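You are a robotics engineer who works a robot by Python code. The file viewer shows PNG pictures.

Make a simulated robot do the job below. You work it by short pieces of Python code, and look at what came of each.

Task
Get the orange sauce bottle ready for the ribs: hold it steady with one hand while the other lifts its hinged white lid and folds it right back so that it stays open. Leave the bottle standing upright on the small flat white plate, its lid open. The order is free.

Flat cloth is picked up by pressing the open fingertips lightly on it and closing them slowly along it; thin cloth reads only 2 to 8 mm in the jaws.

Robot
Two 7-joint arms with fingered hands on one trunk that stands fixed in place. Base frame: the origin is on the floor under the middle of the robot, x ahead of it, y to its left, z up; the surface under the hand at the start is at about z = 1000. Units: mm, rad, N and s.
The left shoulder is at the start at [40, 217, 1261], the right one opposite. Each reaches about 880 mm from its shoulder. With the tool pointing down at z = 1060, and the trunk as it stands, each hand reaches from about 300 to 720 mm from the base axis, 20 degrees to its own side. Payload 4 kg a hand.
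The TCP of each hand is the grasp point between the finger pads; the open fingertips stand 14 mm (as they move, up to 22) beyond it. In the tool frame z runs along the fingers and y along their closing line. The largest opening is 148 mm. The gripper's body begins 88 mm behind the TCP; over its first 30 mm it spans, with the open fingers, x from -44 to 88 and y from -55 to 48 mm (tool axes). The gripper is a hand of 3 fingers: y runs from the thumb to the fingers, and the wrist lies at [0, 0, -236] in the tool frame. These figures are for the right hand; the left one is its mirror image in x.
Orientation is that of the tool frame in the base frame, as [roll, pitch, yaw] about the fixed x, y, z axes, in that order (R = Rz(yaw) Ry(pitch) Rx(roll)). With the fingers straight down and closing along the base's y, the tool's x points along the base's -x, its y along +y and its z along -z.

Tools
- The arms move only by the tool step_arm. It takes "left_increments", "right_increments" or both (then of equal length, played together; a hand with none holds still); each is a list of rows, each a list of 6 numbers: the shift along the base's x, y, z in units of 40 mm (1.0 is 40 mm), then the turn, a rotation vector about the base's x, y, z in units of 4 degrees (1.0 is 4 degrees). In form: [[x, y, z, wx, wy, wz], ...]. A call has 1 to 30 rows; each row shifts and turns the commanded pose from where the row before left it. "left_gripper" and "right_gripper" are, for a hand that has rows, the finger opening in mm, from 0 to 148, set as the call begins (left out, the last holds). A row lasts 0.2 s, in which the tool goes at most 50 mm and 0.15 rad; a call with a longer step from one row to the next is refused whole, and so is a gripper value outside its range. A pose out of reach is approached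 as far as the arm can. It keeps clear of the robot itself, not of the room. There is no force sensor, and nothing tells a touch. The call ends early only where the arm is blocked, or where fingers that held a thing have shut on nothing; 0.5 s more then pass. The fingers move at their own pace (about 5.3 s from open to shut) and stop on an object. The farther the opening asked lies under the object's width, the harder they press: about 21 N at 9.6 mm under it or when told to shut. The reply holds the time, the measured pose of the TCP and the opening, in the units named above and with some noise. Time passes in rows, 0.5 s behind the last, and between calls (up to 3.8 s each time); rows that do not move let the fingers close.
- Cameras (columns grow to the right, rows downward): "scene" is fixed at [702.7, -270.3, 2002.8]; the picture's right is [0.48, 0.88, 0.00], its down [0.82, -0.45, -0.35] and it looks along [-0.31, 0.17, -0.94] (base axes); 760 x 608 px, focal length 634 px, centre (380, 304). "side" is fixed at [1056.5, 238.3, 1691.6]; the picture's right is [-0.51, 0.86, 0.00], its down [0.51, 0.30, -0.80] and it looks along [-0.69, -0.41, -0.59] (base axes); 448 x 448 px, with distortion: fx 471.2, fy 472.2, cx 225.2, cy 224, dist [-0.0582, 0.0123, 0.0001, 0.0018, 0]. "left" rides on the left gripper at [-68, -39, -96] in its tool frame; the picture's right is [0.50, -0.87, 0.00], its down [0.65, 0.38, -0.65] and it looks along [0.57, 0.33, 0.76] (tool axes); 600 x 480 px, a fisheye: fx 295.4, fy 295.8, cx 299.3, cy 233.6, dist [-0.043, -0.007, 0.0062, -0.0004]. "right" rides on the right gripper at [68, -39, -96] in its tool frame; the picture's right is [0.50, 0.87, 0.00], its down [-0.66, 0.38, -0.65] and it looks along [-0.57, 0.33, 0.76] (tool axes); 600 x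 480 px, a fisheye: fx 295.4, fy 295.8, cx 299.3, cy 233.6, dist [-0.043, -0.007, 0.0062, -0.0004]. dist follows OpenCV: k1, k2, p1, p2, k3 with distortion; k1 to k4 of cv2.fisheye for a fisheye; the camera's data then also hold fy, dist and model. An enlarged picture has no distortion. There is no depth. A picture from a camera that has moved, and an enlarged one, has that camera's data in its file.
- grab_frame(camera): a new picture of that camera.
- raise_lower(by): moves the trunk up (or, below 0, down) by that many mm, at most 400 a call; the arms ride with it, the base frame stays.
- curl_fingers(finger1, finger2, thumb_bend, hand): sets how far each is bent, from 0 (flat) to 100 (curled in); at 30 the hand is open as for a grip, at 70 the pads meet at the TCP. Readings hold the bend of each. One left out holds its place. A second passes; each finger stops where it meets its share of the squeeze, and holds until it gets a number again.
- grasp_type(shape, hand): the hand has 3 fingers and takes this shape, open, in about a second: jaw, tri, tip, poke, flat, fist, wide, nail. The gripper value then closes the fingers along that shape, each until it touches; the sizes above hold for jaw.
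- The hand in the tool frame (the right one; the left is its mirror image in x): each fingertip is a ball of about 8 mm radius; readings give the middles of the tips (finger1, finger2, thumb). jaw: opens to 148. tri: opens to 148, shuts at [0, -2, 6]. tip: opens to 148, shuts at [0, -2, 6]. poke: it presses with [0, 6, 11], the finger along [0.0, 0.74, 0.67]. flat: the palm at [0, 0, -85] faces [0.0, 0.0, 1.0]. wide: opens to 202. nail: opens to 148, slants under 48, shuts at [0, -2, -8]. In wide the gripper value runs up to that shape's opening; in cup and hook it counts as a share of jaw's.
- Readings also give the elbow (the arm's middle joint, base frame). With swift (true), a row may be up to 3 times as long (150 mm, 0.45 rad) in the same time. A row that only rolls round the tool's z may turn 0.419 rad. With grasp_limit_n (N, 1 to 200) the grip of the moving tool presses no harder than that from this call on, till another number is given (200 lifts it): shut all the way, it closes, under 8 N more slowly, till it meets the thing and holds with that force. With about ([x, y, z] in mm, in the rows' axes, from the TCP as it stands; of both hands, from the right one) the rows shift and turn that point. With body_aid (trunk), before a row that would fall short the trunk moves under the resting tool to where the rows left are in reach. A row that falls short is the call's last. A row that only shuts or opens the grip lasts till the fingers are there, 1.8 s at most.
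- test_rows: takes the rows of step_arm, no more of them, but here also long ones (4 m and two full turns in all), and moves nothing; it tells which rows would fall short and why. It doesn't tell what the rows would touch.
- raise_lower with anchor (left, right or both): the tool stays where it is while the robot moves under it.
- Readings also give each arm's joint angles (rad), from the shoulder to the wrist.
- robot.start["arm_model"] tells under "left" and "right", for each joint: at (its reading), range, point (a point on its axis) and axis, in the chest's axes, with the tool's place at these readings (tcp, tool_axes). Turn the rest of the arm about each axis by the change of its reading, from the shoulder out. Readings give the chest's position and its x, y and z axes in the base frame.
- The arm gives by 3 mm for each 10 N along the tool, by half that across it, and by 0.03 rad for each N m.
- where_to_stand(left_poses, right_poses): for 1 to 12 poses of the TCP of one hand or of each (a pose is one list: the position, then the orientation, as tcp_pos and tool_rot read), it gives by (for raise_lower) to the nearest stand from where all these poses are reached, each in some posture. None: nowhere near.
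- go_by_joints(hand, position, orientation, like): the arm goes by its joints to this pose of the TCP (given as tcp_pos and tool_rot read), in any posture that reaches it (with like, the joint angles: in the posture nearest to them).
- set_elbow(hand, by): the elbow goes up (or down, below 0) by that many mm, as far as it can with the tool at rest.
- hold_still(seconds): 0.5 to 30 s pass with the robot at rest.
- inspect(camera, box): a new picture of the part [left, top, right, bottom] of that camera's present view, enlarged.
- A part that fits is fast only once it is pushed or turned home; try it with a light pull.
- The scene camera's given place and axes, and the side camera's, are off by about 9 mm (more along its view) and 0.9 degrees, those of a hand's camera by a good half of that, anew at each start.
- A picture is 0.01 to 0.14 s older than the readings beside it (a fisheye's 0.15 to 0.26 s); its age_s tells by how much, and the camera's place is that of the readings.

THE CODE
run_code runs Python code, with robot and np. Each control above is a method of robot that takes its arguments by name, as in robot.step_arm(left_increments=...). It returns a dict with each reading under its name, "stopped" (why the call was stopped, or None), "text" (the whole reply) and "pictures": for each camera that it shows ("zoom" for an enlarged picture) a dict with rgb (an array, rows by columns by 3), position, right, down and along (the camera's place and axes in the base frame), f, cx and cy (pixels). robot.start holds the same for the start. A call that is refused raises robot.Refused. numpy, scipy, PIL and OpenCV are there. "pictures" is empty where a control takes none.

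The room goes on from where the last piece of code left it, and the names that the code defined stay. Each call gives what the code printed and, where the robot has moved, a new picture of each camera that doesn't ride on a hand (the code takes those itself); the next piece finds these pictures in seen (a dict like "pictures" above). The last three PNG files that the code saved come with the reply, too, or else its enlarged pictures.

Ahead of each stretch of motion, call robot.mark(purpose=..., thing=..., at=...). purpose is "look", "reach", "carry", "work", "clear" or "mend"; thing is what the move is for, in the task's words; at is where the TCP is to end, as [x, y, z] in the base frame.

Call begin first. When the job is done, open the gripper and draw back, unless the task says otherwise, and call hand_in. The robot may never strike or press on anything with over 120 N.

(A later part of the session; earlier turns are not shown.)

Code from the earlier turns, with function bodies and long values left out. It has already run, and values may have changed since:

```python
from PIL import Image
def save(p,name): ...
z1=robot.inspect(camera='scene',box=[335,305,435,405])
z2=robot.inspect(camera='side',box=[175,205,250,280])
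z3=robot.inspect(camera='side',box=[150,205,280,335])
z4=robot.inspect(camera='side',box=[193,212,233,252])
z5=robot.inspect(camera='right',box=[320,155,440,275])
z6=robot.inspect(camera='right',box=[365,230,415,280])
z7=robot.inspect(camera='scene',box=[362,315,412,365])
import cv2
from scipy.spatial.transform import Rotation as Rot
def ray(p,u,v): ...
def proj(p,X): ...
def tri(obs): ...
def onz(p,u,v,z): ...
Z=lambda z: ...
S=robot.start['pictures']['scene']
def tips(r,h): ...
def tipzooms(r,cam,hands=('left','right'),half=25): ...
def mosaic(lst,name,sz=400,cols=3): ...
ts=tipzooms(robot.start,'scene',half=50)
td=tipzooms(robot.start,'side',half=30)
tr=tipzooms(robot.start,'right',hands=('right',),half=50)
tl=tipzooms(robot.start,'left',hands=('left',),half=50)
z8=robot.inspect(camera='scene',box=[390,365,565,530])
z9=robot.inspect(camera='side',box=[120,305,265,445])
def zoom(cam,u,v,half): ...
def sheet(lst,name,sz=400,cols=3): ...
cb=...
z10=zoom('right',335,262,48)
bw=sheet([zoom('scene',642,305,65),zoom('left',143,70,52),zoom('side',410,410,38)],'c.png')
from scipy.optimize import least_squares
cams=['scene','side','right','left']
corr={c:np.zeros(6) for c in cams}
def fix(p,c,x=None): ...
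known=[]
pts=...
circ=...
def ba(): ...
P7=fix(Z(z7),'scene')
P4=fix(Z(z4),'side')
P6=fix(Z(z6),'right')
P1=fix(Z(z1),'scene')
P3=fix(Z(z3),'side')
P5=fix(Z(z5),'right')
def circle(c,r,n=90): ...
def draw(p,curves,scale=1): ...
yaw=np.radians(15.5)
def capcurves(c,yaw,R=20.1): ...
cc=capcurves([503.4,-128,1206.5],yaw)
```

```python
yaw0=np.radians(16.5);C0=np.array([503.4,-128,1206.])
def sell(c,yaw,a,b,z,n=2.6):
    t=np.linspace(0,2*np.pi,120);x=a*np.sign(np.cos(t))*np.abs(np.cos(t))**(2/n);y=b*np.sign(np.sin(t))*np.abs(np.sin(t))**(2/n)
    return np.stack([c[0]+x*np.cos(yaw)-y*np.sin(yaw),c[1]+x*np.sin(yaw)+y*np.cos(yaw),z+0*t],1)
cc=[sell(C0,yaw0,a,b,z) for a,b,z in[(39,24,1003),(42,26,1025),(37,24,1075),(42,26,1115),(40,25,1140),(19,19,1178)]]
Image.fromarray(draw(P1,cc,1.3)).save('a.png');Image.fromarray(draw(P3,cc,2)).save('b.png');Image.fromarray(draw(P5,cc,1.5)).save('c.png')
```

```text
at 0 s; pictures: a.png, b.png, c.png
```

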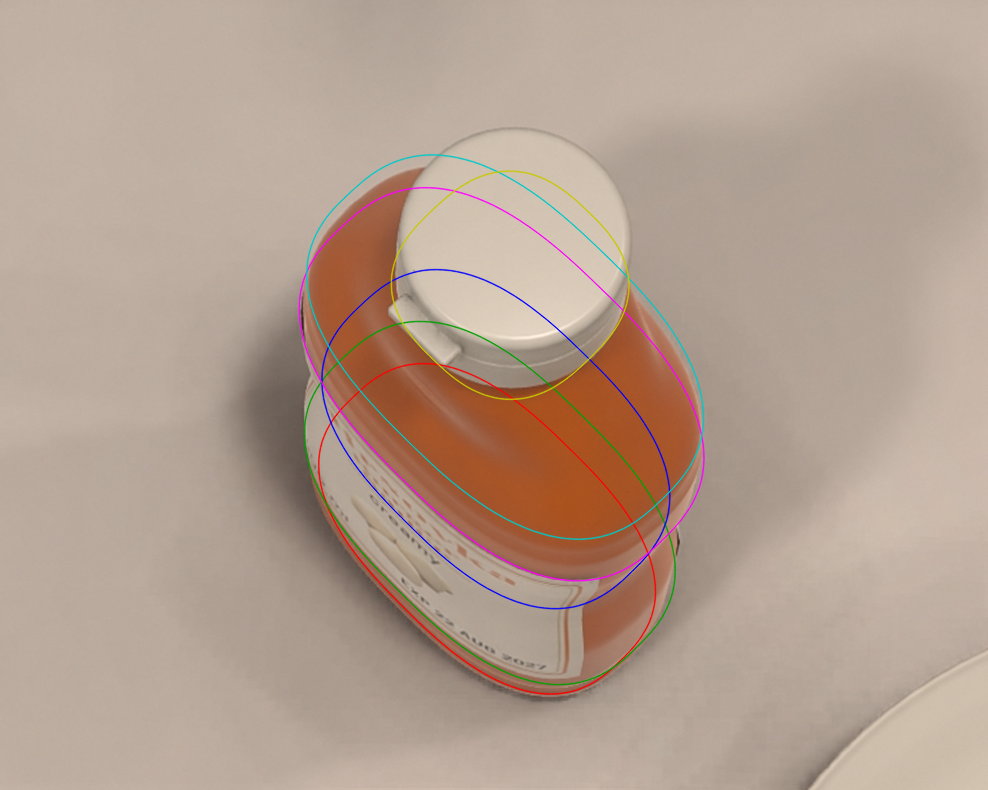

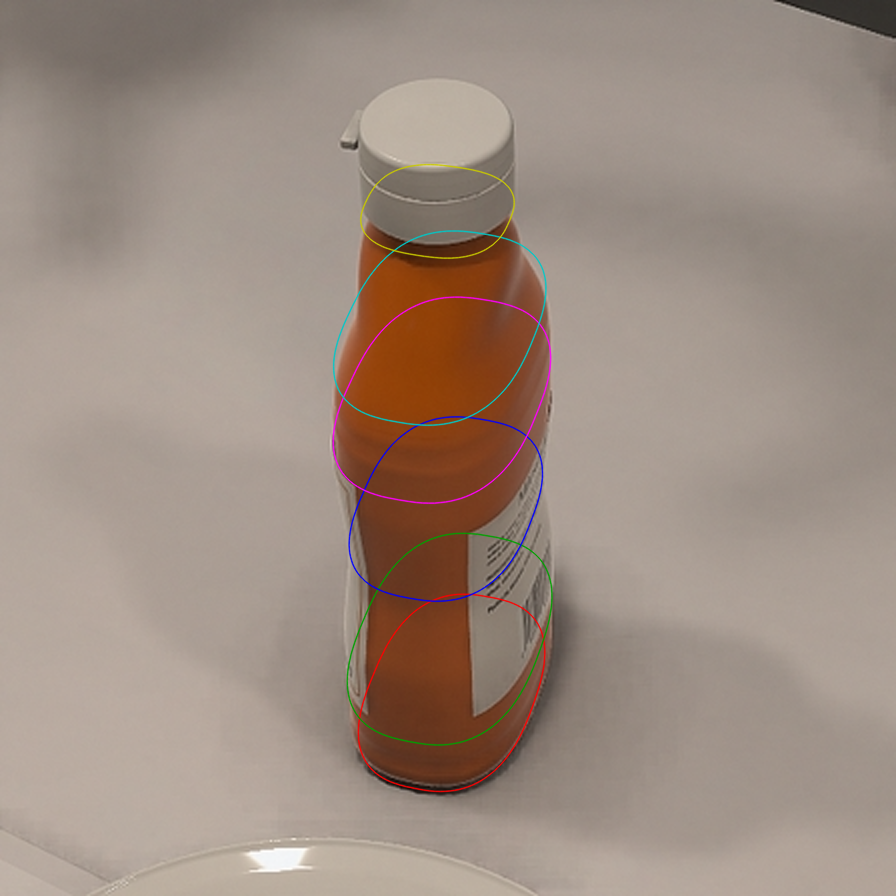

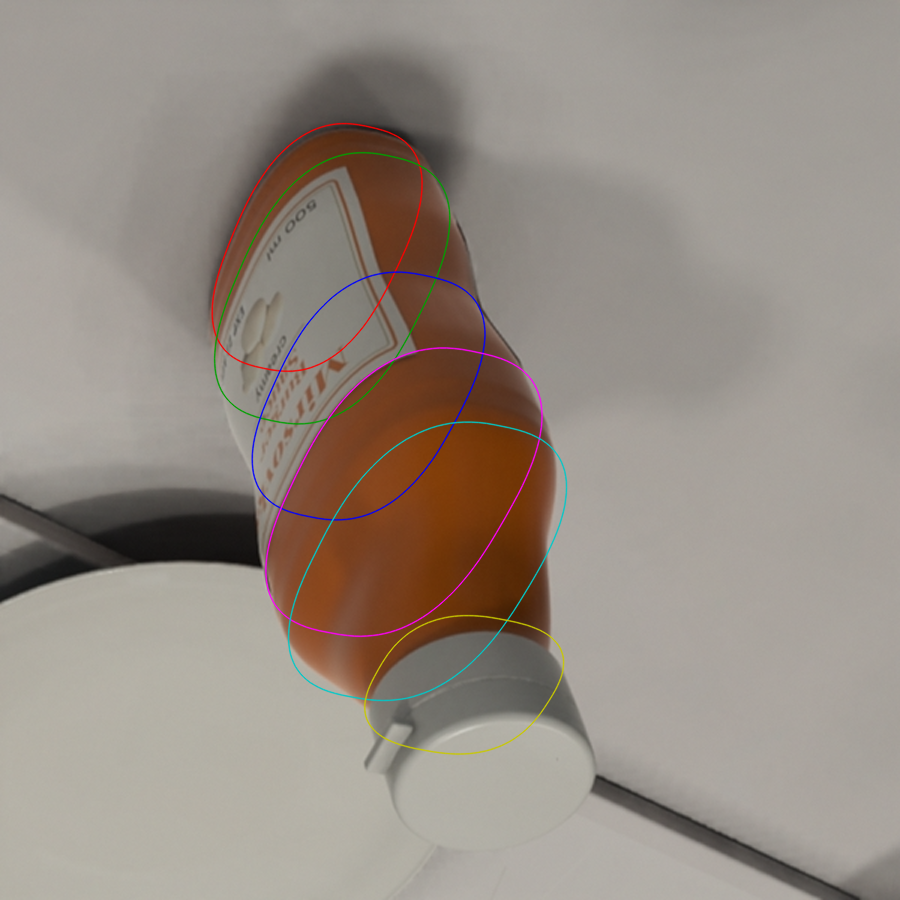

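```python
SF=fix(S,'scene')
print('table edge',[onz(SF,u,v,1000) for u,v in[(0,328),(260,210),(430,133),(720,0)]])
AM=robot.start['arm_model']
def chest(r): return np.array(r['chest position']),np.array(r['chest axes']).T
def fk(h,q,r=robot.start):
    m=AM[h];Rm=np.eye(3);t=np.zeros(3);P=[]
    for i in range(7):
        p=np.array(m['point'][i]);a=np.array(m['axis'][i]);a=a/np.linalg.norm(a)
        P.append(Rm@p+t)
        Ri=Rot.from_rotvec(a*(q[i]-m['at'][i])).as_matrix()
        t=t+Rm@(p-Ri@p);Rm=Rm@Ri
    P.append(Rm@np.array(m['tcp'])+t)
    c,A=chest(r)
    return np.array(P)@A.T+c,A@Rm@np.array(m['tool_axes']).T
for h in('left','right'): print(fk(h,robot.start[h+'_joint angles'])[0])
def ik(h,pos,Rm,q0,w=1e-3):
    rg=np.array(AM[h]['range'])
    def res(q):
        P,A=fk(h,q);return np.r_[(P[-1]-pos)/100,Rot.from_matrix(A@Rm.T).as_rotvec(),w*(q-q0)]
    s=least_squares(res,np.clip(q0,rg[:,0]+.011,rg[:,1]-.011),bounds=(rg[:,0]+.01,rg[:,1]-.01),max_nfev=60)
    return s.x,np.linalg.norm(s.fun[:6])
def sideR(h,yaw,pitch):
    yaw,pitch=np.radians([yaw,pitch])
    z=np.array([np.cos(yaw)*np.cos(pitch),np.sin(yaw)*np.cos(pitch),-np.sin(pitch)])
    y=np.array([-np.sin(yaw),np.cos(yaw),0])*(1 if h=='left' else -1)
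    return np.stack([np.cross(y,z),y,z],1)
rpy=lambda M:[float(a) for a in Rot.from_matrix(M).as_euler('xyz')]
import warnings;warnings.filterwarnings('ignore')
def pose(r,h): return np.array(r[h+'_tcp_pos']),Rot.from_euler('xyz',r[h+'_tool_rot']).as_matrix()
def row(p0,R0,p1,R1): return [float(a) for a in np.r_[(np.array(p1)-p0)/40,np.degrees(Rot.from_matrix(R1@R0.T).as_rotvec())/4]]
for h,yw,pt in[('left',16.5,0),('left',16.5,15),('left',16.5,30),('left',-73.5,10),('right',16.5,10)]:
    M=sideR(h,yw,pt);p=[503,-128,1082]
    print(h,yw,pt,robot.where_to_stand(**{h+'_poses':[p+rpy(M)]})['text'])
    print(robot.test_rows(**{h+'_increments':[row(*pose(robot.start,h),p,M)]})['text'])
```

```text
table edge [array([ 139.74, -653.73, 1000.  ]), array([ 138.97, -182.87, 1000.  ]), array([ 138.69,  167.21, 1000.  ]), array([ 134.63,  863.95, 1000.  ])]
[[  40.1   147.5  1259.93]
 [  40.1   217.7  1259.91]
 [ 102.    240.79 1347.26]
 [ 259.11  267.54 1549.49]
 [ 324.01  219.77 1597.56]
 [ 440.4    81.48 1652.12]
 [ 440.56   81.32 1597.12]
 [ 441.05   81.17 1416.42]]
[[  40.1  -145.3  1259.91]
 [  40.1  -215.4  1259.93]
 [  64.5  -286.77 1339.48]
 [ 146.72 -438.16 1530.73]
 [ 228.59 -415.76 1570.84]
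 [ 389.81 -325.52 1610.01]
 [ 389.96 -325.44 1555.01]
 [ 390.53 -325.19 1374.3 ]]
left 16.5 0 by: 0.0
left hand would fall short: row 1 (row 1: joint 5 at its end (1 is at the shoulder); short by 84.0 mm and 0.349 rad; another posture of the arm reaches the last pose; with body_aid the robot looks for a place from which the rows are in reach)
left fingertips at the last pose, as now bent (base frame): [[495.0, -86.0, 1153.0], [496.0, -86.0, 1011.0], [530.0, -203.0, 1082.0]]
left 16.5 15 by: -400.0
left hand would fall short: row 1 (row 1: joint 2, 5 at its end (1 is at the shoulder); short by 44.0 mm and 0.14 rad; the last pose is in reach with the trunk moved by 50.0 mm; with body_aid the robot looks for a place from which the rows are in reach)
left fingertips at the last pose, as now bent (base frame): [[513.0, -80.0, 1149.0], [478.0, -91.0, 1012.0], [530.0, -204.0, 1081.0]]
left 16.5 30 by: 0.0
every row is in reach
left fingertips at the last pose, as now bent (base frame): [[529.0, -76.0, 1141.0], [461.0, -96.0, 1018.0], [530.0, -204.0, 1079.0]]
left -73.5 10 by: 0.0
every row is in reach
left fingertips at the last pose, as now bent (base frame): [[546.0, -132.0, 1151.0], [539.0, -109.0, 1011.0], [424.0, -155.0, 1081.0]]
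right 16.5 10 by: 0.0
right hand would fall short: row 1 (row 1: joint 1, 7 at its end (1 is at the shoulder); short by 78.0 mm and 0.611 rad; another posture of the arm reaches the last pose; with body_aid the robot looks for a place from which the rows are in reach)
right fingertips at the last pose, as now bent (base frame): [[531.0, -161.0, 1152.0], [507.0, -167.0, 1012.0], [484.0, -46.0, 1082.0]]
at 0 s; pictures: scene, side
```

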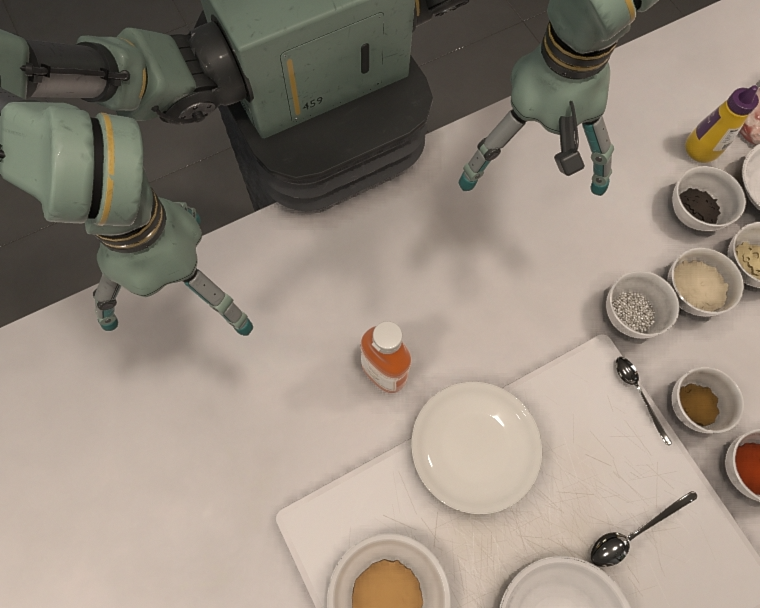

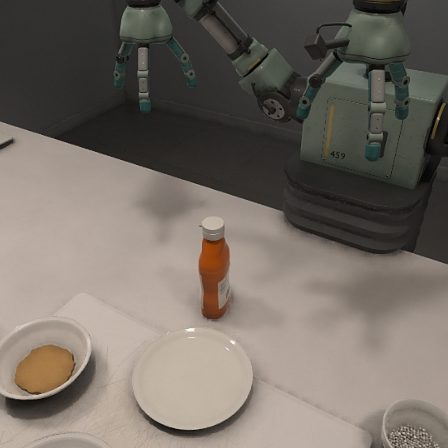

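```python
import time
rng=np.random.default_rng(0)
def margin(h,q):
    rg=np.array(AM[h]['range']);return np.minimum(q-rg[:,0],rg[:,1]-q).min()
def sols(h,p,M,n=25):
    rg=np.array(AM[h]['range']);o=[]
    for k in range(n):
        q0=np.array(robot.start[h+'_joint angles']) if k==0 else rng.uniform(rg[:,0],rg[:,1])
        q,e=ik(h,np.array(p),M,q0)
        if e<5e-3:o.append(q)
    return o
t0=time.time()
for h,yw,pt in[('left',16.5,0),('left',16.5,15),('left',16.5,25),('left',-73.5,10)]:
    print(h,yw,pt)
    for q in sorted(sols(h,[503,-128,1085],sideR(h,yw,pt),20),key=lambda q:-margin(h,q))[:8]:
        P,_=fk(h,q);print('  ',q,'m',round(margin(h,q),2),'elb',P[3].round(),P[4].round())
print(time.time()-t0)
```

```text
left 16.5 0
   [ 0.78 -0.31 -1.42  1.54  1.23  2.51 -1.32] m 0.09 elb [ 282.   77. 1023.] [ 294.  -15. 1029.]
   [ 0.76 -0.31 -1.41  1.54  0.02 -2.47 -2.52] m 0.09 elb [ 277.   76. 1019.] [ 291.  -16. 1026.]
   [ 0.7  -0.33 -1.35  1.54  1.25  2.36 -1.26] m 0.08 elb [ 263.   73. 1008.] [ 280.  -19. 1017.]
   [ 0.68 -0.33 -1.32  1.54 -0.2  -2.31 -2.69] m 0.07 elb [ 256.   71. 1003.] [ 275.  -20. 1014.]
   [ 0.63 -0.34 -1.28  1.54 -0.32 -2.21 -2.79] m 0.06 elb [243.  67. 995.] [ 265.  -23. 1008.]
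   [ 0.49 -0.39 -1.15  1.54 -0.61 -1.97 -2.99] m 0.01 elb [206.  53. 978.] [237. -34. 995.]
   [ 0.49 -0.39 -1.15  1.54 -0.61 -1.97 -2.99] m 0.01 elb [206.  53. 978.] [237. -34. 995.]
   [ 0.49 -0.39 -1.15  1.54  1.24  1.97 -1.14] m 0.01 elb [206.  53. 978.] [237. -34. 995.]
left 16.5 15
   [ 0.75 -0.37 -1.24  1.62  1.29  2.6  -1.53] m 0.03 elb [ 273.   59. 1025.] [ 290.  -30. 1051.]
   [ 0.69 -0.39 -1.19  1.62  0.1  -2.48 -2.7 ] m 0.01 elb [ 258.   53. 1015.] [ 278.  -34. 1043.]
   [ 0.69 -0.39 -1.19  1.62  1.31  2.47 -1.49] m 0.01 elb [ 257.   53. 1015.] [ 278.  -35. 1043.]
left 16.5 25
   [ 1.74 -0.38 -1.96  1.64  1.81 -2.45 -1.46] m 0.02 elb [ 366.   55. 1302.] [ 362.  -32. 1267.]
   [ 1.55 -0.33 -1.8   1.64  2.48  2.85 -0.74] m 0.01 elb [ 376.   72. 1247.] [ 370.  -19. 1226.]
left -73.5 10
   [ 0.88  0.4  -1.06  1.87 -2.13  0.6  -1.88] m 0.65 elb [ 317.  335. 1050.] [ 373.  261. 1064.]
   [ 0.94  0.43 -1.14  1.87 -2.13  0.51 -1.79] m 0.65 elb [ 325.  344. 1067.] [ 379.  267. 1076.]
   [ 0.69  0.26 -0.76  1.87  1.4  -0.91  1.46] m 0.65 elb [285. 291. 998.] [ 350.  229. 1026.]
   [ 1.12  0.48 -1.39  1.87  1.03 -0.3   1.87] m 0.65 elb [ 346.  359. 1116.] [ 394.  278. 1111.]
   [ 1.2   0.48 -1.51  1.87  0.78 -0.22  2.13] m 0.65 elb [ 355.  361. 1139.] [ 400.  280. 1128.]
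   [ 1.54  0.43 -1.99  1.87 -0.93 -0.33 -2.15] m 0.58 elb [ 383.  345. 1238.] [ 420.  268. 1199.]
   [ 1.25  0.49 -1.58  1.87  0.49 -0.18  2.44] m 0.57 elb [ 360.  362. 1155.] [ 404.  280. 1139.]
   [ 0.59  0.13 -0.57  1.87  1.44 -1.14  1.42] m 0.53 elb [263. 249. 971.] [ 334.  199. 1007.]
3.488196611404419
at 0 s; pictures: none, as the robot has not moved
```

```python
e1=np.array([np.cos(yaw0),np.sin(yaw0),0]);fd=np.array([np.sin(yaw0),-np.cos(yaw0),0]);up=np.array([0,0,1.])
def pokeR(pitch,fd=fd):
    p=np.radians(pitch);z=-fd*np.cos(p)-up*np.sin(p);y=-fd*np.sin(p)+up*np.cos(p)
    return np.stack([np.cross(y,z),y,z],1)
RL=sideR('left',-73.5,5);GL=np.array([C0[0],C0[1],1086.])+18*RL[:,1]
preL=GL-85*RL[:,2]+up*10
RR=pokeR(48);preR=C0+fd*85+up*0
robot.mark(purpose='reach',thing='hinged white lid of the orange sauce bottle',at=[float(a) for a in preR])
r=robot.grasp_type(shape='poke',hand='right');print(r['text'])
save(robot.grab_frame(camera='right')['pictures']['right'],'a.png')
save(zoom('side',145,70,60),'b.png')
u,v=proj(fix(robot.start['pictures']['right'],'right'),tips(r,'right')[2])[0]
save(zoom('right',u,v,60),'c.png')
```

```text
t: 1.6
left_tcp_pos: [445.8, 78.1, 1416.0]
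left_tool_rot: [3.141, -0.003, -3.141]
left_opening: 147.9
left_shape: jaw
left_bend: [30.0, 30.0, 30.0]
left_fingertips: [[-71.2, 40.3, 5.9], [71.2, 41.7, 5.9], [0.7, -81.8, 5.3]]
left_joint angles: [2.525, 0.211, -1.953, 1.131, -1.567, 2.37, -1.59]
left_elbow: [259.5, 266.0, 1551.2]
right_tcp_pos: [395.2, -328.0, 1372.9]
right_tool_rot: [3.138, 0.002, 3.141]
right_opening: 0.0
right_shape: poke
right_bend: [78.0, 78.0, 93.0]
right_fingertips: [[16.2, 8.4, -31.1], [-14.4, 9.4, -30.0], [-0.3, 1.9, 5.9]]
right_joint angles: [-0.297, 2.433, 0.714, 1.539, -1.534, 2.222, 1.292]
right_elbow: [144.8, -439.3, 1535.6]
trunk travel left (down, up): [-431.0, 75.0]
chest position: [4.7, -0.3, 1259.1]
chest axes: [[1.0, 0.0, -0.0036], [0.0, 1.0, 0.0011], [0.0036, -0.0011, 1.0]]
at 2 s; pictures: scene, side, a.png, b.png, c.png
```

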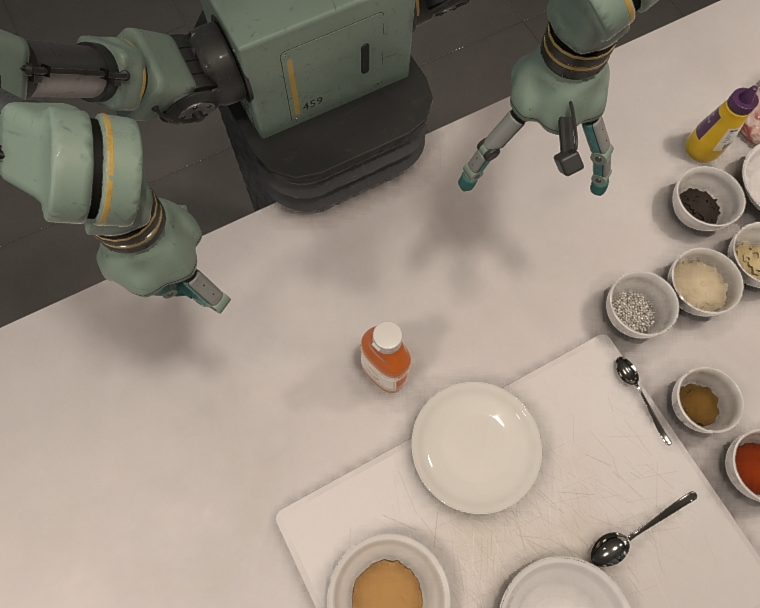

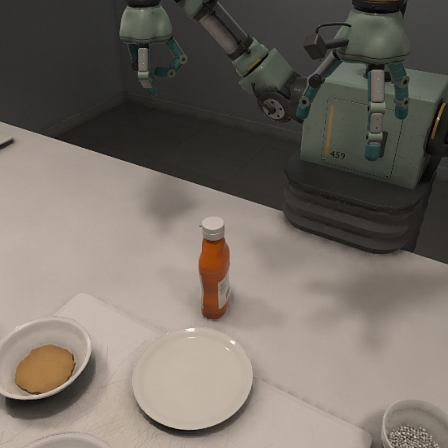

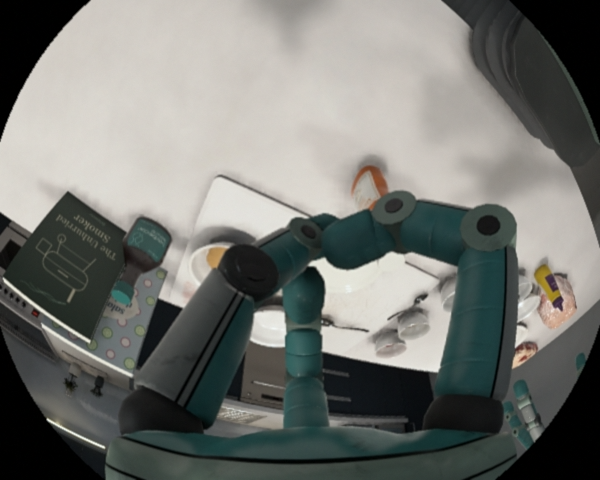

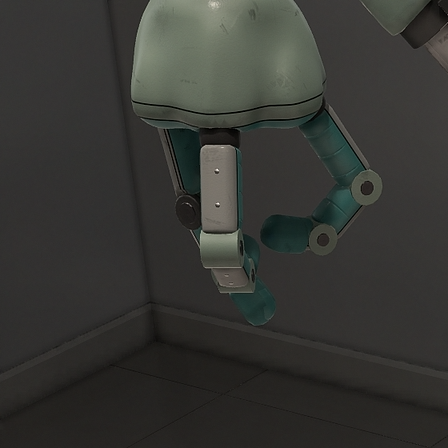

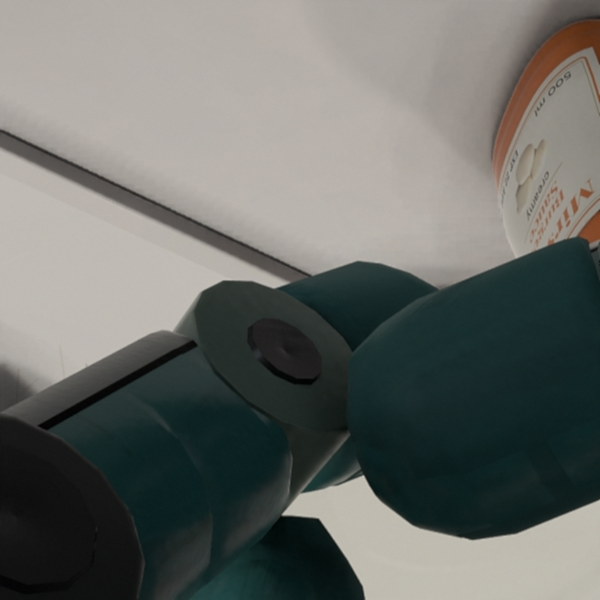

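```python
cmd={h:pose(robot.start,h) for h in('left','right')}
cmd['left']=(np.array([445.85,78.4,1416.]),np.diag([-1.,1,-1]));cmd['right']=(np.array([395.2,-327.95,1372.85]),np.diag([-1.,1,-1]))
from math import comb
def ease(n):
    t=np.arange(1,n+1)/n;return 0.6*(3*t**2-2*t**3)+0.4*t
def bez(P,s):
    n=len(P)-1;return sum(comb(n,i)*s**i*(1-s)**(n-i)*np.array(P[i],float) for i in range(n+1))
def path(start,ctrl,R1,n):
    p0,R0=start;w=Rot.from_matrix(R1@R0.T).as_rotvec()
    return [(bez([p0]+ctrl,s),Rot.from_rotvec(w*s).as_matrix()@R0) for s in ease(n)]
def rows(start,ps):
    o=[];prev=start
    for q in ps:o.append(row(*prev,*q));prev=q
    return o
def test(**kw): return robot.test_rows(**{h+'_increments':rows(cmd[h],ps) for h,ps in kw.items()})['text']
def go(left=None,right=None,**kw):
    global last
    a={}
    for h,ps in(('left',left),('right',right)):
        if ps is not None:a[h+'_increments']=rows(cmd[h],ps)
    r=robot.step_arm(**a,**kw)
    for h,ps in(('left',left),('right',right)):
        if ps is not None:cmd[h]=ps[-1]
    last=r;print(r['text']);
    for h in cmd:
        p,M=pose(r,h);print(h,'err',p-cmd[h][0],np.degrees(Rot.from_matrix(M@cmd[h][1].T).as_rotvec()))
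    return r
pL=path(cmd['left'],[preL-90*RL[:,2]+up*40,preL],RL,20)
pR=path(cmd['right'],[preR+fd*50+up*30,preR],RR,20)
print(np.array(rows(cmd['left'],pL)))
print(test(left=pL+[(GL,RL)],right=pR+[pR[-1]]))
for h,ps in(('left',pL+[(GL,RL)]),('right',pR)):
    q=np.array(r[h+'_joint angles'])
    for i,(p,M) in enumerate(ps):
        q,e=ik(h,p,M,q,1e-2)
        if i%2==0 or i>=19:print(h,i,p.round(),q,round(e,4),fk(h,q)[0][3].round())
print('mustard',onz(SF,702,150,1000),'bowls',onz(SF,708,198,1065),onz(SF,706,282,1065))
```

```text
[[ 0.03 -0.04 -0.32 -0.33 -0.44 -0.36]
 [ 0.04 -0.06 -0.42 -0.44 -0.59 -0.48]
 [ 0.05 -0.08 -0.49 -0.53 -0.72 -0.58]
 [ 0.06 -0.09 -0.55 -0.62 -0.83 -0.68]
 [ 0.07 -0.11 -0.59 -0.69 -0.93 -0.76]
 [ 0.07 -0.13 -0.61 -0.75 -1.01 -0.82]
 [ 0.08 -0.14 -0.61 -0.8  -1.07 -0.87]
 [ 0.08 -0.16 -0.59 -0.84 -1.12 -0.91]
 [ 0.08 -0.18 -0.57 -0.86 -1.15 -0.94]
 [ 0.08 -0.19 -0.53 -0.87 -1.17 -0.95]
 [ 0.08 -0.2  -0.48 -0.87 -1.17 -0.95]
 [ 0.08 -0.21 -0.43 -0.86 -1.15 -0.94]
 [ 0.08 -0.21 -0.38 -0.84 -1.12 -0.91]
 [ 0.08 -0.21 -0.32 -0.8  -1.07 -0.87]
 [ 0.07 -0.21 -0.27 -0.75 -1.01 -0.82]
 [ 0.07 -0.2  -0.22 -0.69 -0.93 -0.76]
 [ 0.06 -0.18 -0.17 -0.62 -0.83 -0.68]
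 [ 0.05 -0.16 -0.13 -0.53 -0.72 -0.58]
 [ 0.04 -0.14 -0.09 -0.44 -0.59 -0.48]
 [ 0.03 -0.1  -0.06 -0.33 -0.44 -0.36]]
every row is in reach
left fingertips at the last pose, as now bent (base frame): [[562.0, -121.0, 1156.0], [558.0, -109.0, 1015.0], [442.0, -150.0, 1086.0]]
right fingertips at the last pose, as now bent (base frame): [[515.0, -226.0, 1237.0], [545.0, -217.0, 1236.0], [525.0, -203.0, 1204.0]]
left 0 [ 447.   77. 1403.] [ 2.49  0.24 -1.9   1.2  -1.56  2.28 -1.5 ] 0.0 [ 267.  279. 1542.]
left 2 [ 451.   71. 1367.] [ 2.41  0.36 -1.76  1.44 -1.55  2.03 -1.27] 0.0001 [ 280.  319. 1518.]
left 4 [ 456.   63. 1322.] [ 2.3   0.48 -1.66  1.7  -1.59  1.77 -1.08] 0.0 [ 295.  360. 1482.]
left 6 [ 462.   52. 1273.] [ 2.16  0.59 -1.59  1.94 -1.71  1.51 -0.93] 0.0 [ 307.  396. 1437.]
left 8 [ 468.   39. 1227.] [ 2.    0.68 -1.57  2.13 -1.91  1.25 -0.82] 0.0 [ 316.  424. 1384.]
left 10 [ 474.   23. 1186.] [ 1.8   0.75 -1.57  2.25 -2.16  1.02 -0.77] 0.0 [ 320.  445. 1325.]
left 12 [ 481.    6. 1154.] [ 1.59  0.79 -1.56  2.26 -2.39  0.78 -0.77] 0.0 [ 318.  457. 1265.]
left 14 [ 487.  -10. 1130.] [ 1.41  0.8  -1.54  2.2  -2.51  0.51 -0.82] 0.0 [ 313.  458. 1215.]
left 16 [ 492.  -26. 1115.] [ 1.3   0.77 -1.55  2.1  -2.54  0.24 -0.87] 0.0 [ 313.  451. 1185.]
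left 18 [ 495.  -38. 1106.] [ 1.26  0.74 -1.57  2.   -2.55  0.03 -0.89] 0.0 [ 316.  441. 1169.]
left 19 [ 497.  -42. 1103.] [ 1.24  0.72 -1.58  1.96 -2.55 -0.04 -0.89] 0.0 [ 319.  436. 1165.]
left 20 [ 521. -123. 1086.] [ 1.19  0.48 -1.53  1.78 -2.59  0.03 -0.92] 0.0 [ 353.  361. 1135.]
right 0 [ 402. -325. 1366.] [-0.34  2.43  0.72  1.52 -1.52  2.2   1.29] 0.0 [ 157. -438. 1526.]
right 2 [ 422. -315. 1347.] [-0.42  2.42  0.76  1.5  -1.48  2.13  1.32] 0.0 [ 177. -441. 1514.]
right 4 [ 446. -301. 1324.] [-0.52  2.41  0.81  1.47 -1.43  2.05  1.33] 0.0 [ 201. -443. 1499.]
right 6 [ 470. -287. 1298.] [-0.63  2.41  0.86  1.42 -1.36  1.97  1.33] 0.0 [ 225. -443. 1480.]
right 8 [ 492. -271. 1274.] [-0.74  2.41  0.9   1.37 -1.3   1.91  1.3 ] 0.0 [ 248. -441. 1460.]
right 10 [ 509. -255. 1252.] [-0.84  2.42  0.94  1.31 -1.23  1.86  1.25] 0.0 [ 268. -440. 1439.]
right 12 [ 521. -241. 1235.] [-0.93  2.42  0.98  1.26 -1.17  1.83  1.2 ] 0.0 [ 283. -438. 1420.]
right 14 [ 527. -229. 1222.] [-1.    2.42  1.02  1.23 -1.11  1.81  1.15] 0.0 [ 294. -438. 1404.]
right 16 [ 529. -219. 1213.] [-1.05  2.42  1.05  1.22 -1.06  1.8   1.11] 0.0 [ 300. -438. 1390.]
right 18 [ 528. -212. 1208.] [-1.09  2.41  1.07  1.21 -1.03  1.79  1.08] 0.0 [ 304. -439. 1381.]
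right 19 [ 528. -209. 1206.] [-1.1   2.41  1.08  1.21 -1.02  1.79  1.07] 0.0 [ 304. -440. 1378.]
mustard [ 407.84  602.53 1000.  ] bowls [ 508.5  495.9 1065. ] [ 630.19  395.75 1065.  ]
at 2 s; pictures: scene, side
```

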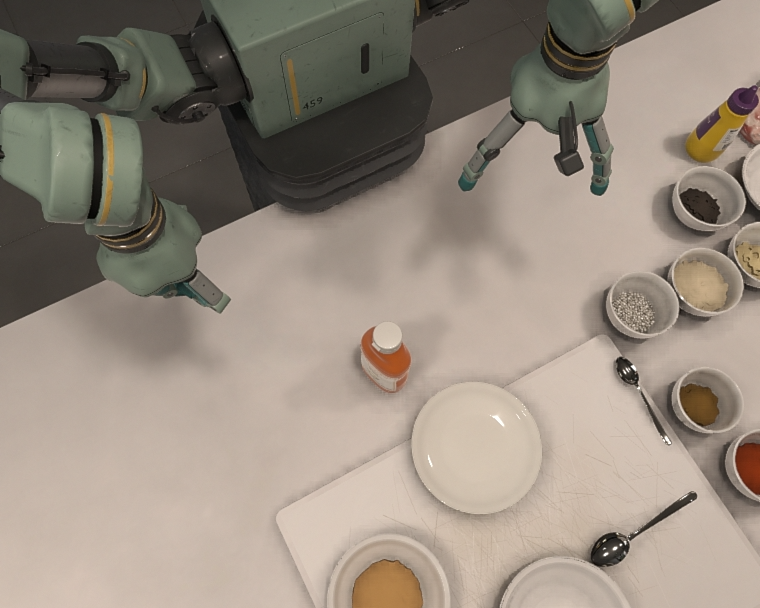

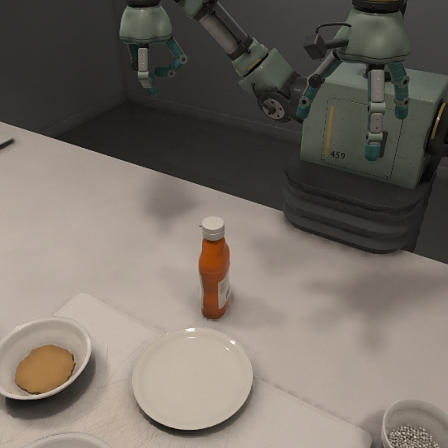

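```python
robot.mark(purpose='reach',thing='orange sauce bottle',at=[float(a) for a in GL])
r=go(left=pL,right=pR,left_gripper=138)
Lp=robot.grab_frame(camera='left')['pictures']['left']
body=[(39,24,1003),(42,26,1025),(37,24,1075),(42,26,1115),(38,24,1140)]
cc=[sell(C0,yaw0,a,b,z) for a,b,z in body]
Image.fromarray(draw(fix(Lp,'left'),cc,2)).save('a.png')
```

```text
t: 7.2
left_tcp_pos: [495.6, -40.5, 1105.0]
left_tool_rot: [3.132, 1.484, 1.844]
left_opening: 136.9
left_shape: jaw
left_bend: [33.0, 33.0, 34.0]
left_fingertips: [[-66.3, 37.7, 6.2], [65.7, 38.5, 6.1], [-0.4, -77.4, 6.2]]
left_joint angles: [1.243, 0.737, -1.583, 1.986, -2.424, -0.035, -1.023]
left_elbow: [311.9, 440.0, 1167.2]
right_tcp_pos: [525.4, -207.3, 1208.1]
right_tool_rot: [2.409, -0.005, -2.856]
right_opening: 0.0
right_shape: poke
right_bend: [78.0, 78.0, 90.0]
right_fingertips: [[17.5, 8.7, -32.7], [-15.4, 9.3, -32.9], [0.2, 0.1, 6.8]]
right_joint angles: [-1.077, 2.396, 1.065, 1.257, -1.0, 1.759, 1.103]
right_elbow: [298.7, -443.3, 1384.3]
left joints allow a turn about the tool's z of: [2.443, -4.538]
right joints allow a turn about the tool's z of: [2.094, -4.014]
trunk travel left (down, up): [-431.0, 75.0]
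chest position: [5.8, 0.1, 1260.7]
chest axes: [[1.0, 0.0, -0.0046], [0.0, 1.0, 0.0004], [0.0046, -0.0004, 1.0]]
left err [-1.01  1.2   1.59] [-0.01 -0.05 -0.3 ]
right err [-2.14  2.2   2.1 ] [-0.11  0.27 -0.14]
at 7 s; pictures: scene, side, a.png
```

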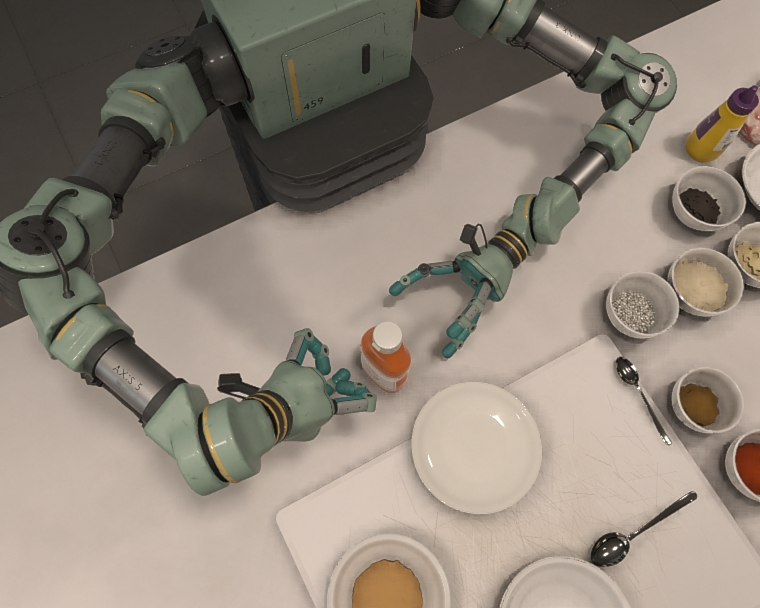

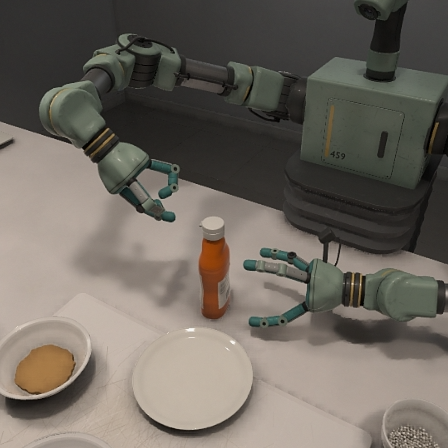

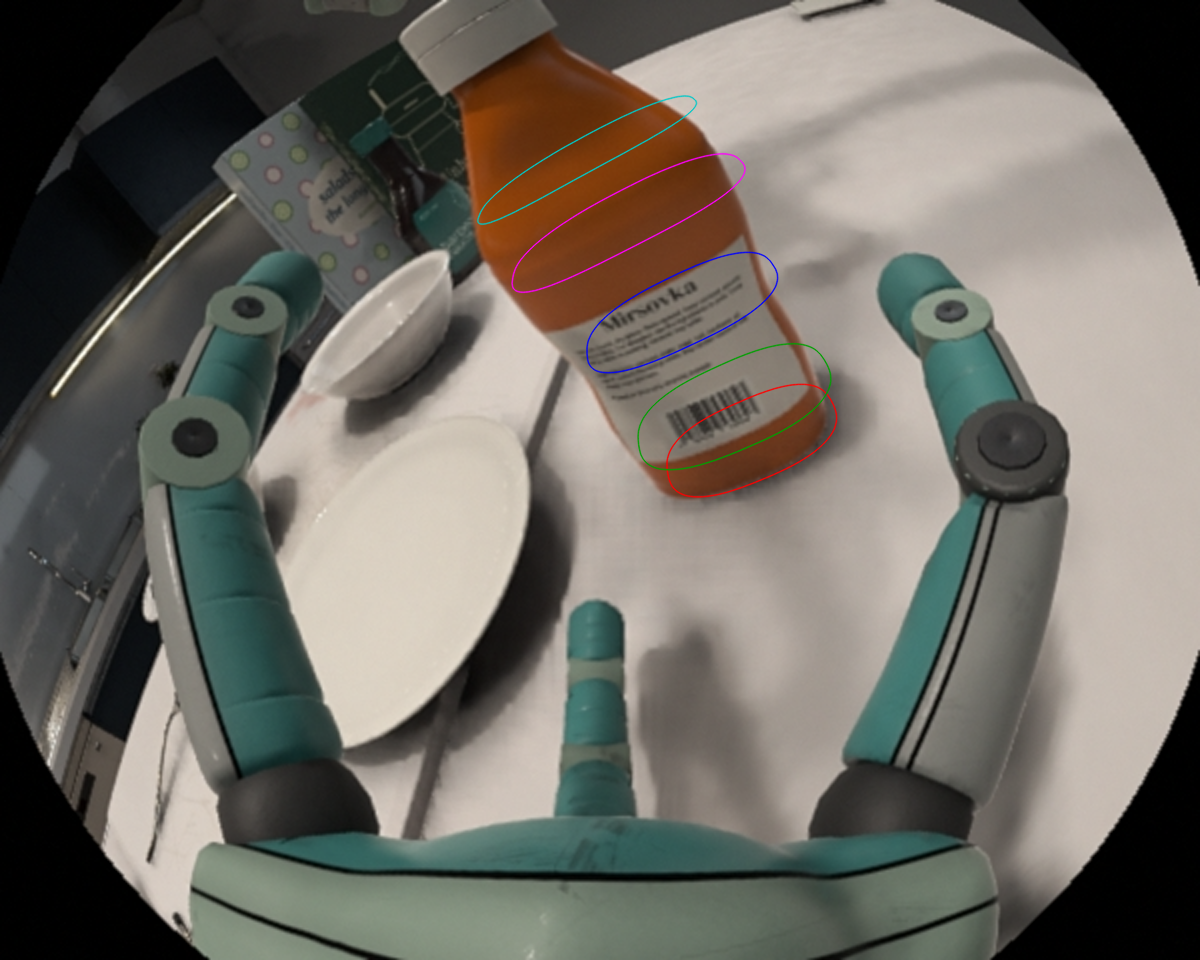

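```python
def tipz(r,cam,sel,half):
    P=fix(robot.start['pictures'][cam],cam);o=[]
    for h,i in sel:
        t=tips(r,h)[i];u,v=proj(P,t)[0];o.append((h,i,t,zoom(cam,u,v,half)))
    return o
sel=[('left',0),('left',1),('left',2),('right',2)]
ts2=tipz(r,'scene',sel,30);td2=tipz(r,'side',sel,20)
mosaic([(h,i,t,fix(z,'scene')) for h,i,t,z in ts2]+[(h,i,t,fix(z,'side')) for h,i,t,z in td2],'a.png',cols=4)
zl=zoom('left',240,50,50)
def capcurves(c,yaw,R=19.6):
    e1=np.array([np.cos(yaw),np.sin(yaw),0]);f=np.array([np.sin(yaw),-np.cos(yaw),0]);c=np.array(c)
    tab=lambda dz:np.array([c+a*e1+b*f+dz*up for a,b in[(-6.8,18.5),(-6.8,23.2),(6.8,23.2),(6.8,18.5)]])
    return [circle(c,R-1.5),circle(c-up*10,R),circle(c-up*23.7,R),tab(-5),tab(-7.5)]
Image.fromarray(draw(fix(zl,'left'),capcurves(C0,yaw0),1.5)).save('b.png')
zb=zoom('left',320,135,125)
Image.fromarray(draw(fix(zb,'left'),cc,1.5)).save('c.png')
```

```text
left 0 204.7699770603208 207.8629394881151 58.36325834889358 180 104
left 1 205.30230607043848 208.68611146790045 51.045617493373 180 104
left 2 200.785747357633 204.10627275352897 52.96061619044649 180 104
right 2 203.9743557458226 206.52266885535465 62.30094285461481 180 104
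left 0 204.25100022218297 206.99442124943127 54.21654135044305 24 24
left 1 201.55376127112717 207.98761219434277 49.356452495949746 24 24
left 2 201.88373443478054 204.08844128408873 46.59788664099973 24 24
right 2 201.37460929066106 201.45272457119364 50.40998652287282 24 24
at 7 s; pictures: a.png, b.png, c.png
```

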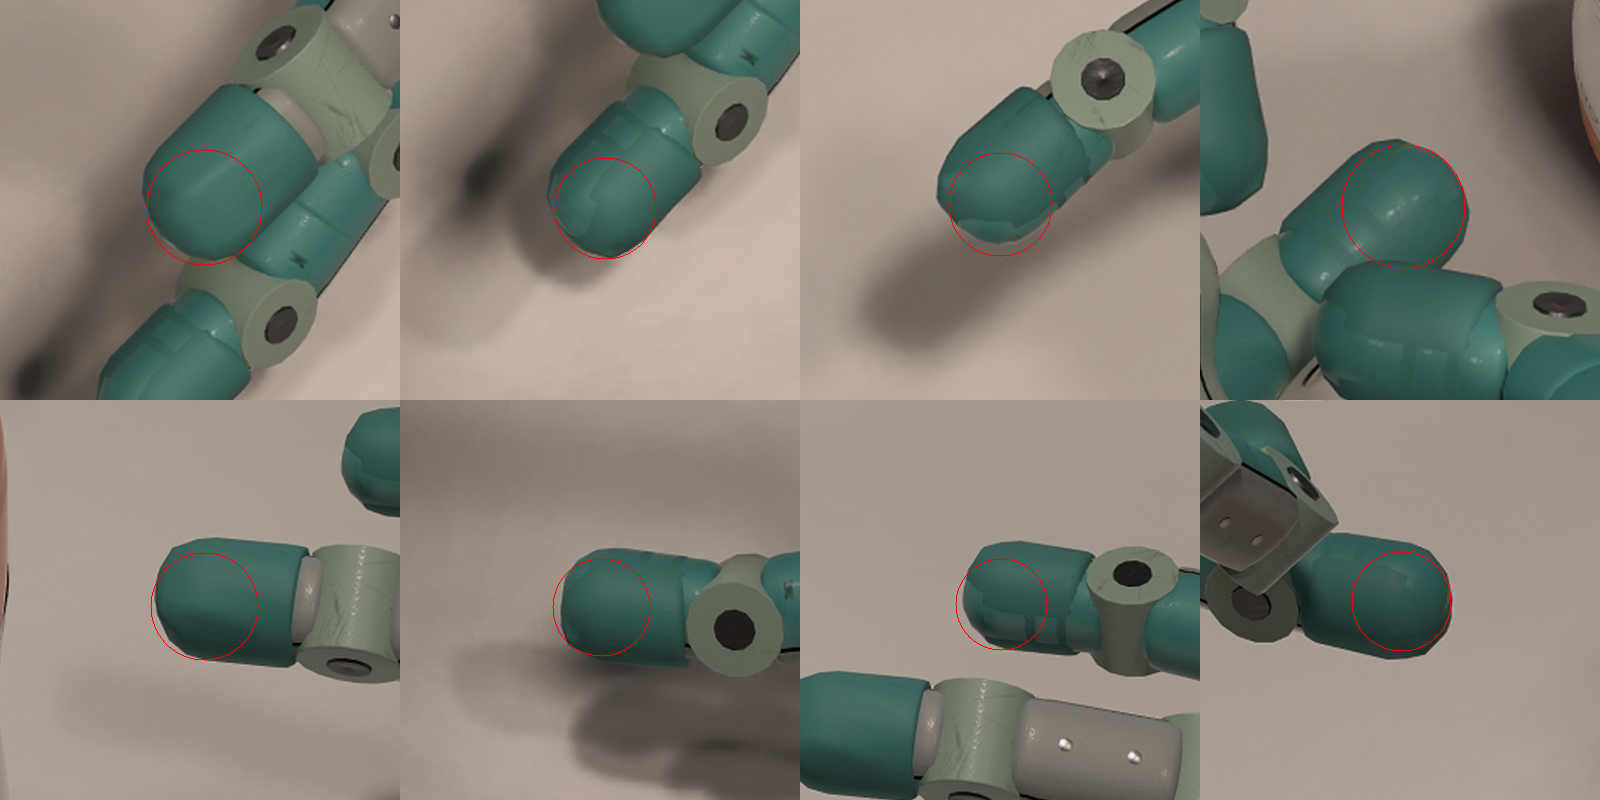

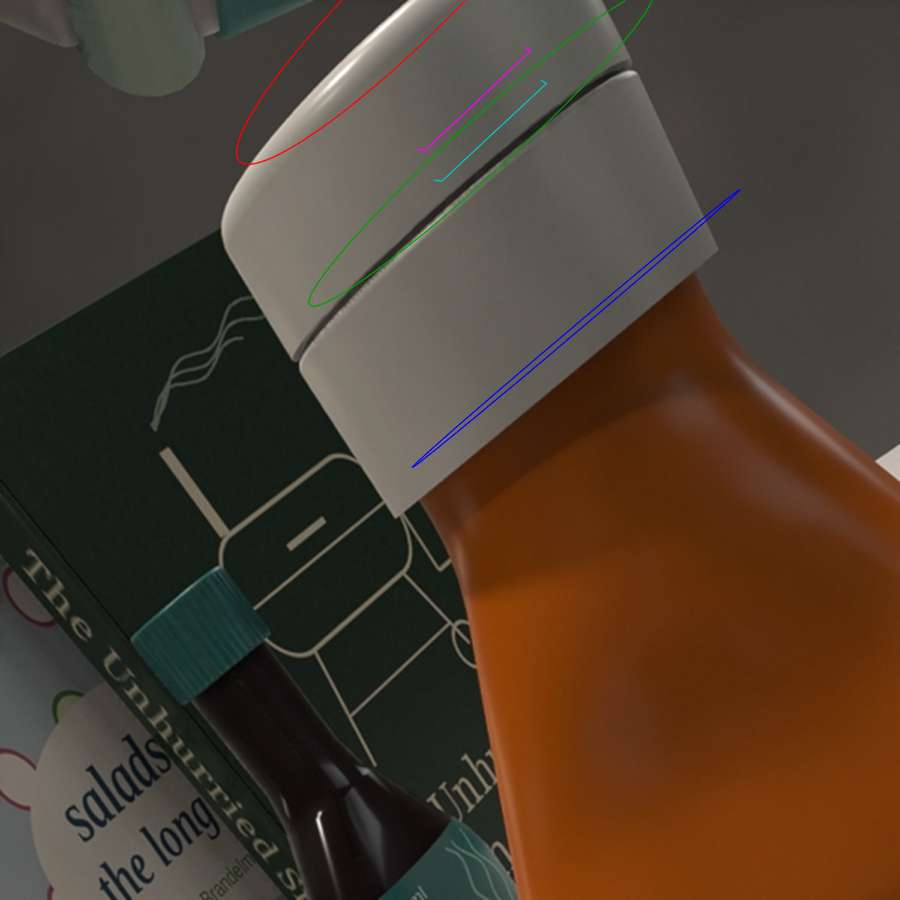

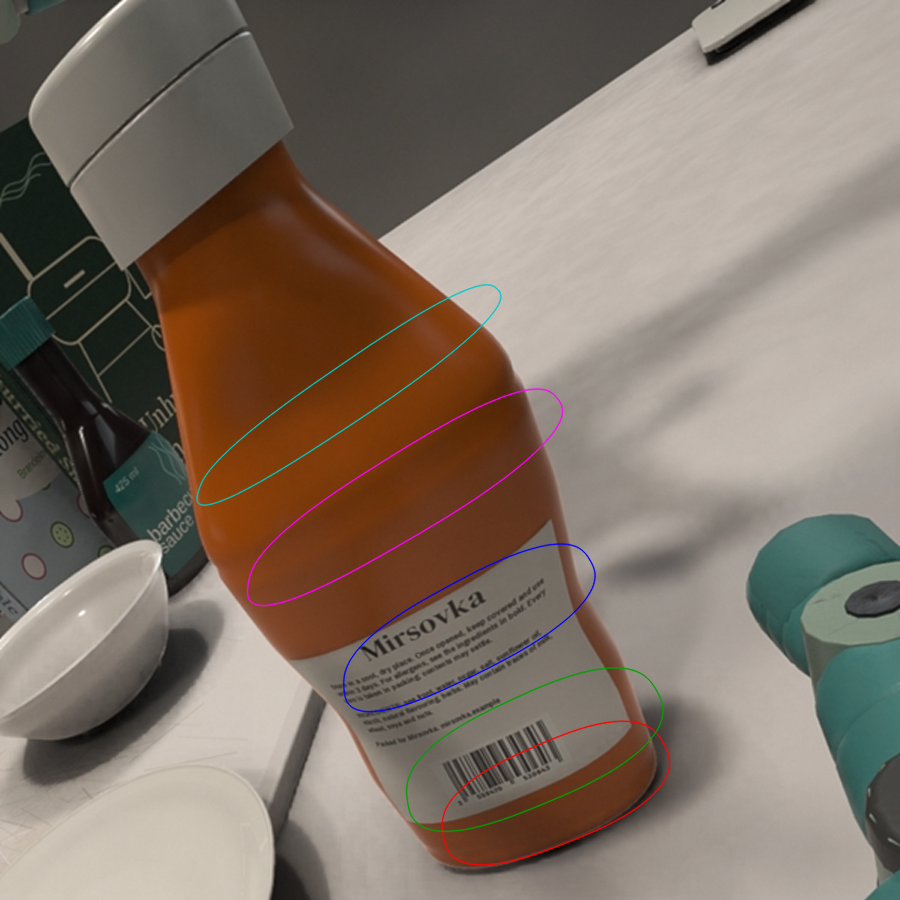

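```python
def onplane(p,u,v,c,n):
    o,d=ray(p,u,v);return o+d*((c-o)@n)/(d@n)
Pb=fix(zb,'left')
for side_,pp in(('thumb',[(293,128),(283,143),(310,187),(385,245),(470,315),(508,355),(520,385),(545,460),(562,520),(578,590),(605,640),(630,690),(655,760)]),('fingers',[(122,268),(138,258),(160,310),(175,400),(195,500),(210,555),(232,588),(290,660),(335,715),(358,760),(395,820),(440,863)])):
    print(side_,[ (round((X-C0)@e1,1),round(X[2])) for X in [onplane(Pb,u/1.5,v/1.5,C0,fd) for u,v in pp]])
```

```text
thumb [(np.float64(-15.5), 1180), (np.float64(-12.9), 1179), (np.float64(-13.9), 1172), (np.float64(-21.8), 1157), (np.float64(-31.5), 1139), (np.float64(-35.7), 1128), (np.float64(-35.9), 1122), (np.float64(-35.3), 1104), (np.float64(-34.2), 1088), (np.float64(-31.8), 1068), (np.float64(-33.7), 1050), (np.float64(-35.3), 1029), (np.float64(-35.0), 997)]
fingers [(np.float64(24.1), 1180), (np.float64(20.4), 1180), (np.float64(22.3), 1171), (np.float64(30.3), 1157), (np.float64(40.1), 1139), (np.float64(45.4), 1126), (np.float64(46.1), 1116), (np.float64(45.3), 1091), (np.float64(44.4), 1068), (np.float64(47.3), 1049), (np.float64(49.9), 1019), (np.float64(46.3), 990)]
at 7 s; pictures: none, as the robot has not moved
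```

```python
GL=np.array([C0[0],C0[1],1082.5])+20*RL[:,1]-1*RL[:,2]
robot.mark(purpose='reach',thing='orange sauce bottle',at=[float(a) for a in GL])
pL=path(cmd['left'],[GL-35*RL[:,2],GL],RL,8)
r=go(left=pL)
Lp=robot.grab_frame(camera='left')['pictures']['left']
Image.fromarray(draw(fix(Lp,'left'),cc,2)).save('a.png')
save(zoom('scene',395,350,70),'b.png');save(zoom('side',225,275,65),'c.png')
print(tips(r,'left'),(tips(r,'left')-C0)@e1,(tips(r,'left')-C0)@fd)
```

```text
t: 9.8
left_tcp_pos: [520.7, -120.0, 1083.4]
left_tool_rot: [3.129, 1.483, 1.845]
left_opening: 136.9
left_shape: jaw
left_bend: [33.0, 33.0, 34.0]
left_fingertips: [[-66.3, 37.7, 6.2], [65.7, 38.5, 6.1], [-0.4, -77.4, 6.2]]
left_joint angles: [1.171, 0.503, -1.517, 1.805, -2.454, 0.042, -1.086]
left_elbow: [350.8, 368.4, 1133.9]
right_tcp_pos: [525.5, -207.5, 1207.7]
right_tool_rot: [2.409, -0.005, -2.856]
right_opening: 0.0
right_shape: poke
right_bend: [78.0, 78.0, 90.0]
right_fingertips: [[17.5, 8.7, -32.7], [-15.4, 9.3, -32.9], [0.2, 0.1, 6.8]]
right_joint angles: [-1.077, 2.396, 1.065, 1.258, -0.998, 1.758, 1.105]
right_elbow: [298.7, -443.3, 1384.3]
left joints allow a turn about the tool's z of: [2.269, -5.76]
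trunk travel left (down, up): [-431.0, 75.0]
chest position: [6.6, -1.4, 1259.5]
chest axes: [[1.0, 0.0, -0.0048], [0.0, 1.0, 0.0009], [0.0048, -0.0009, 1.0]]
left err [-1.59  1.36  0.81] [ 0.05 -0.05 -0.07]
right err [-2.04  2.    1.7 ] [-0.11  0.27 -0.14]
[[ 560.18 -120.86 1148.94]
 [ 557.79 -109.39 1017.46]
 [ 448.22 -147.85 1083.17]] [ 56.47  57.43 -58.55] [ 9.28 -2.39  3.36]
at 10 s; pictures: scene, side, a.png, b.png, c.png
```

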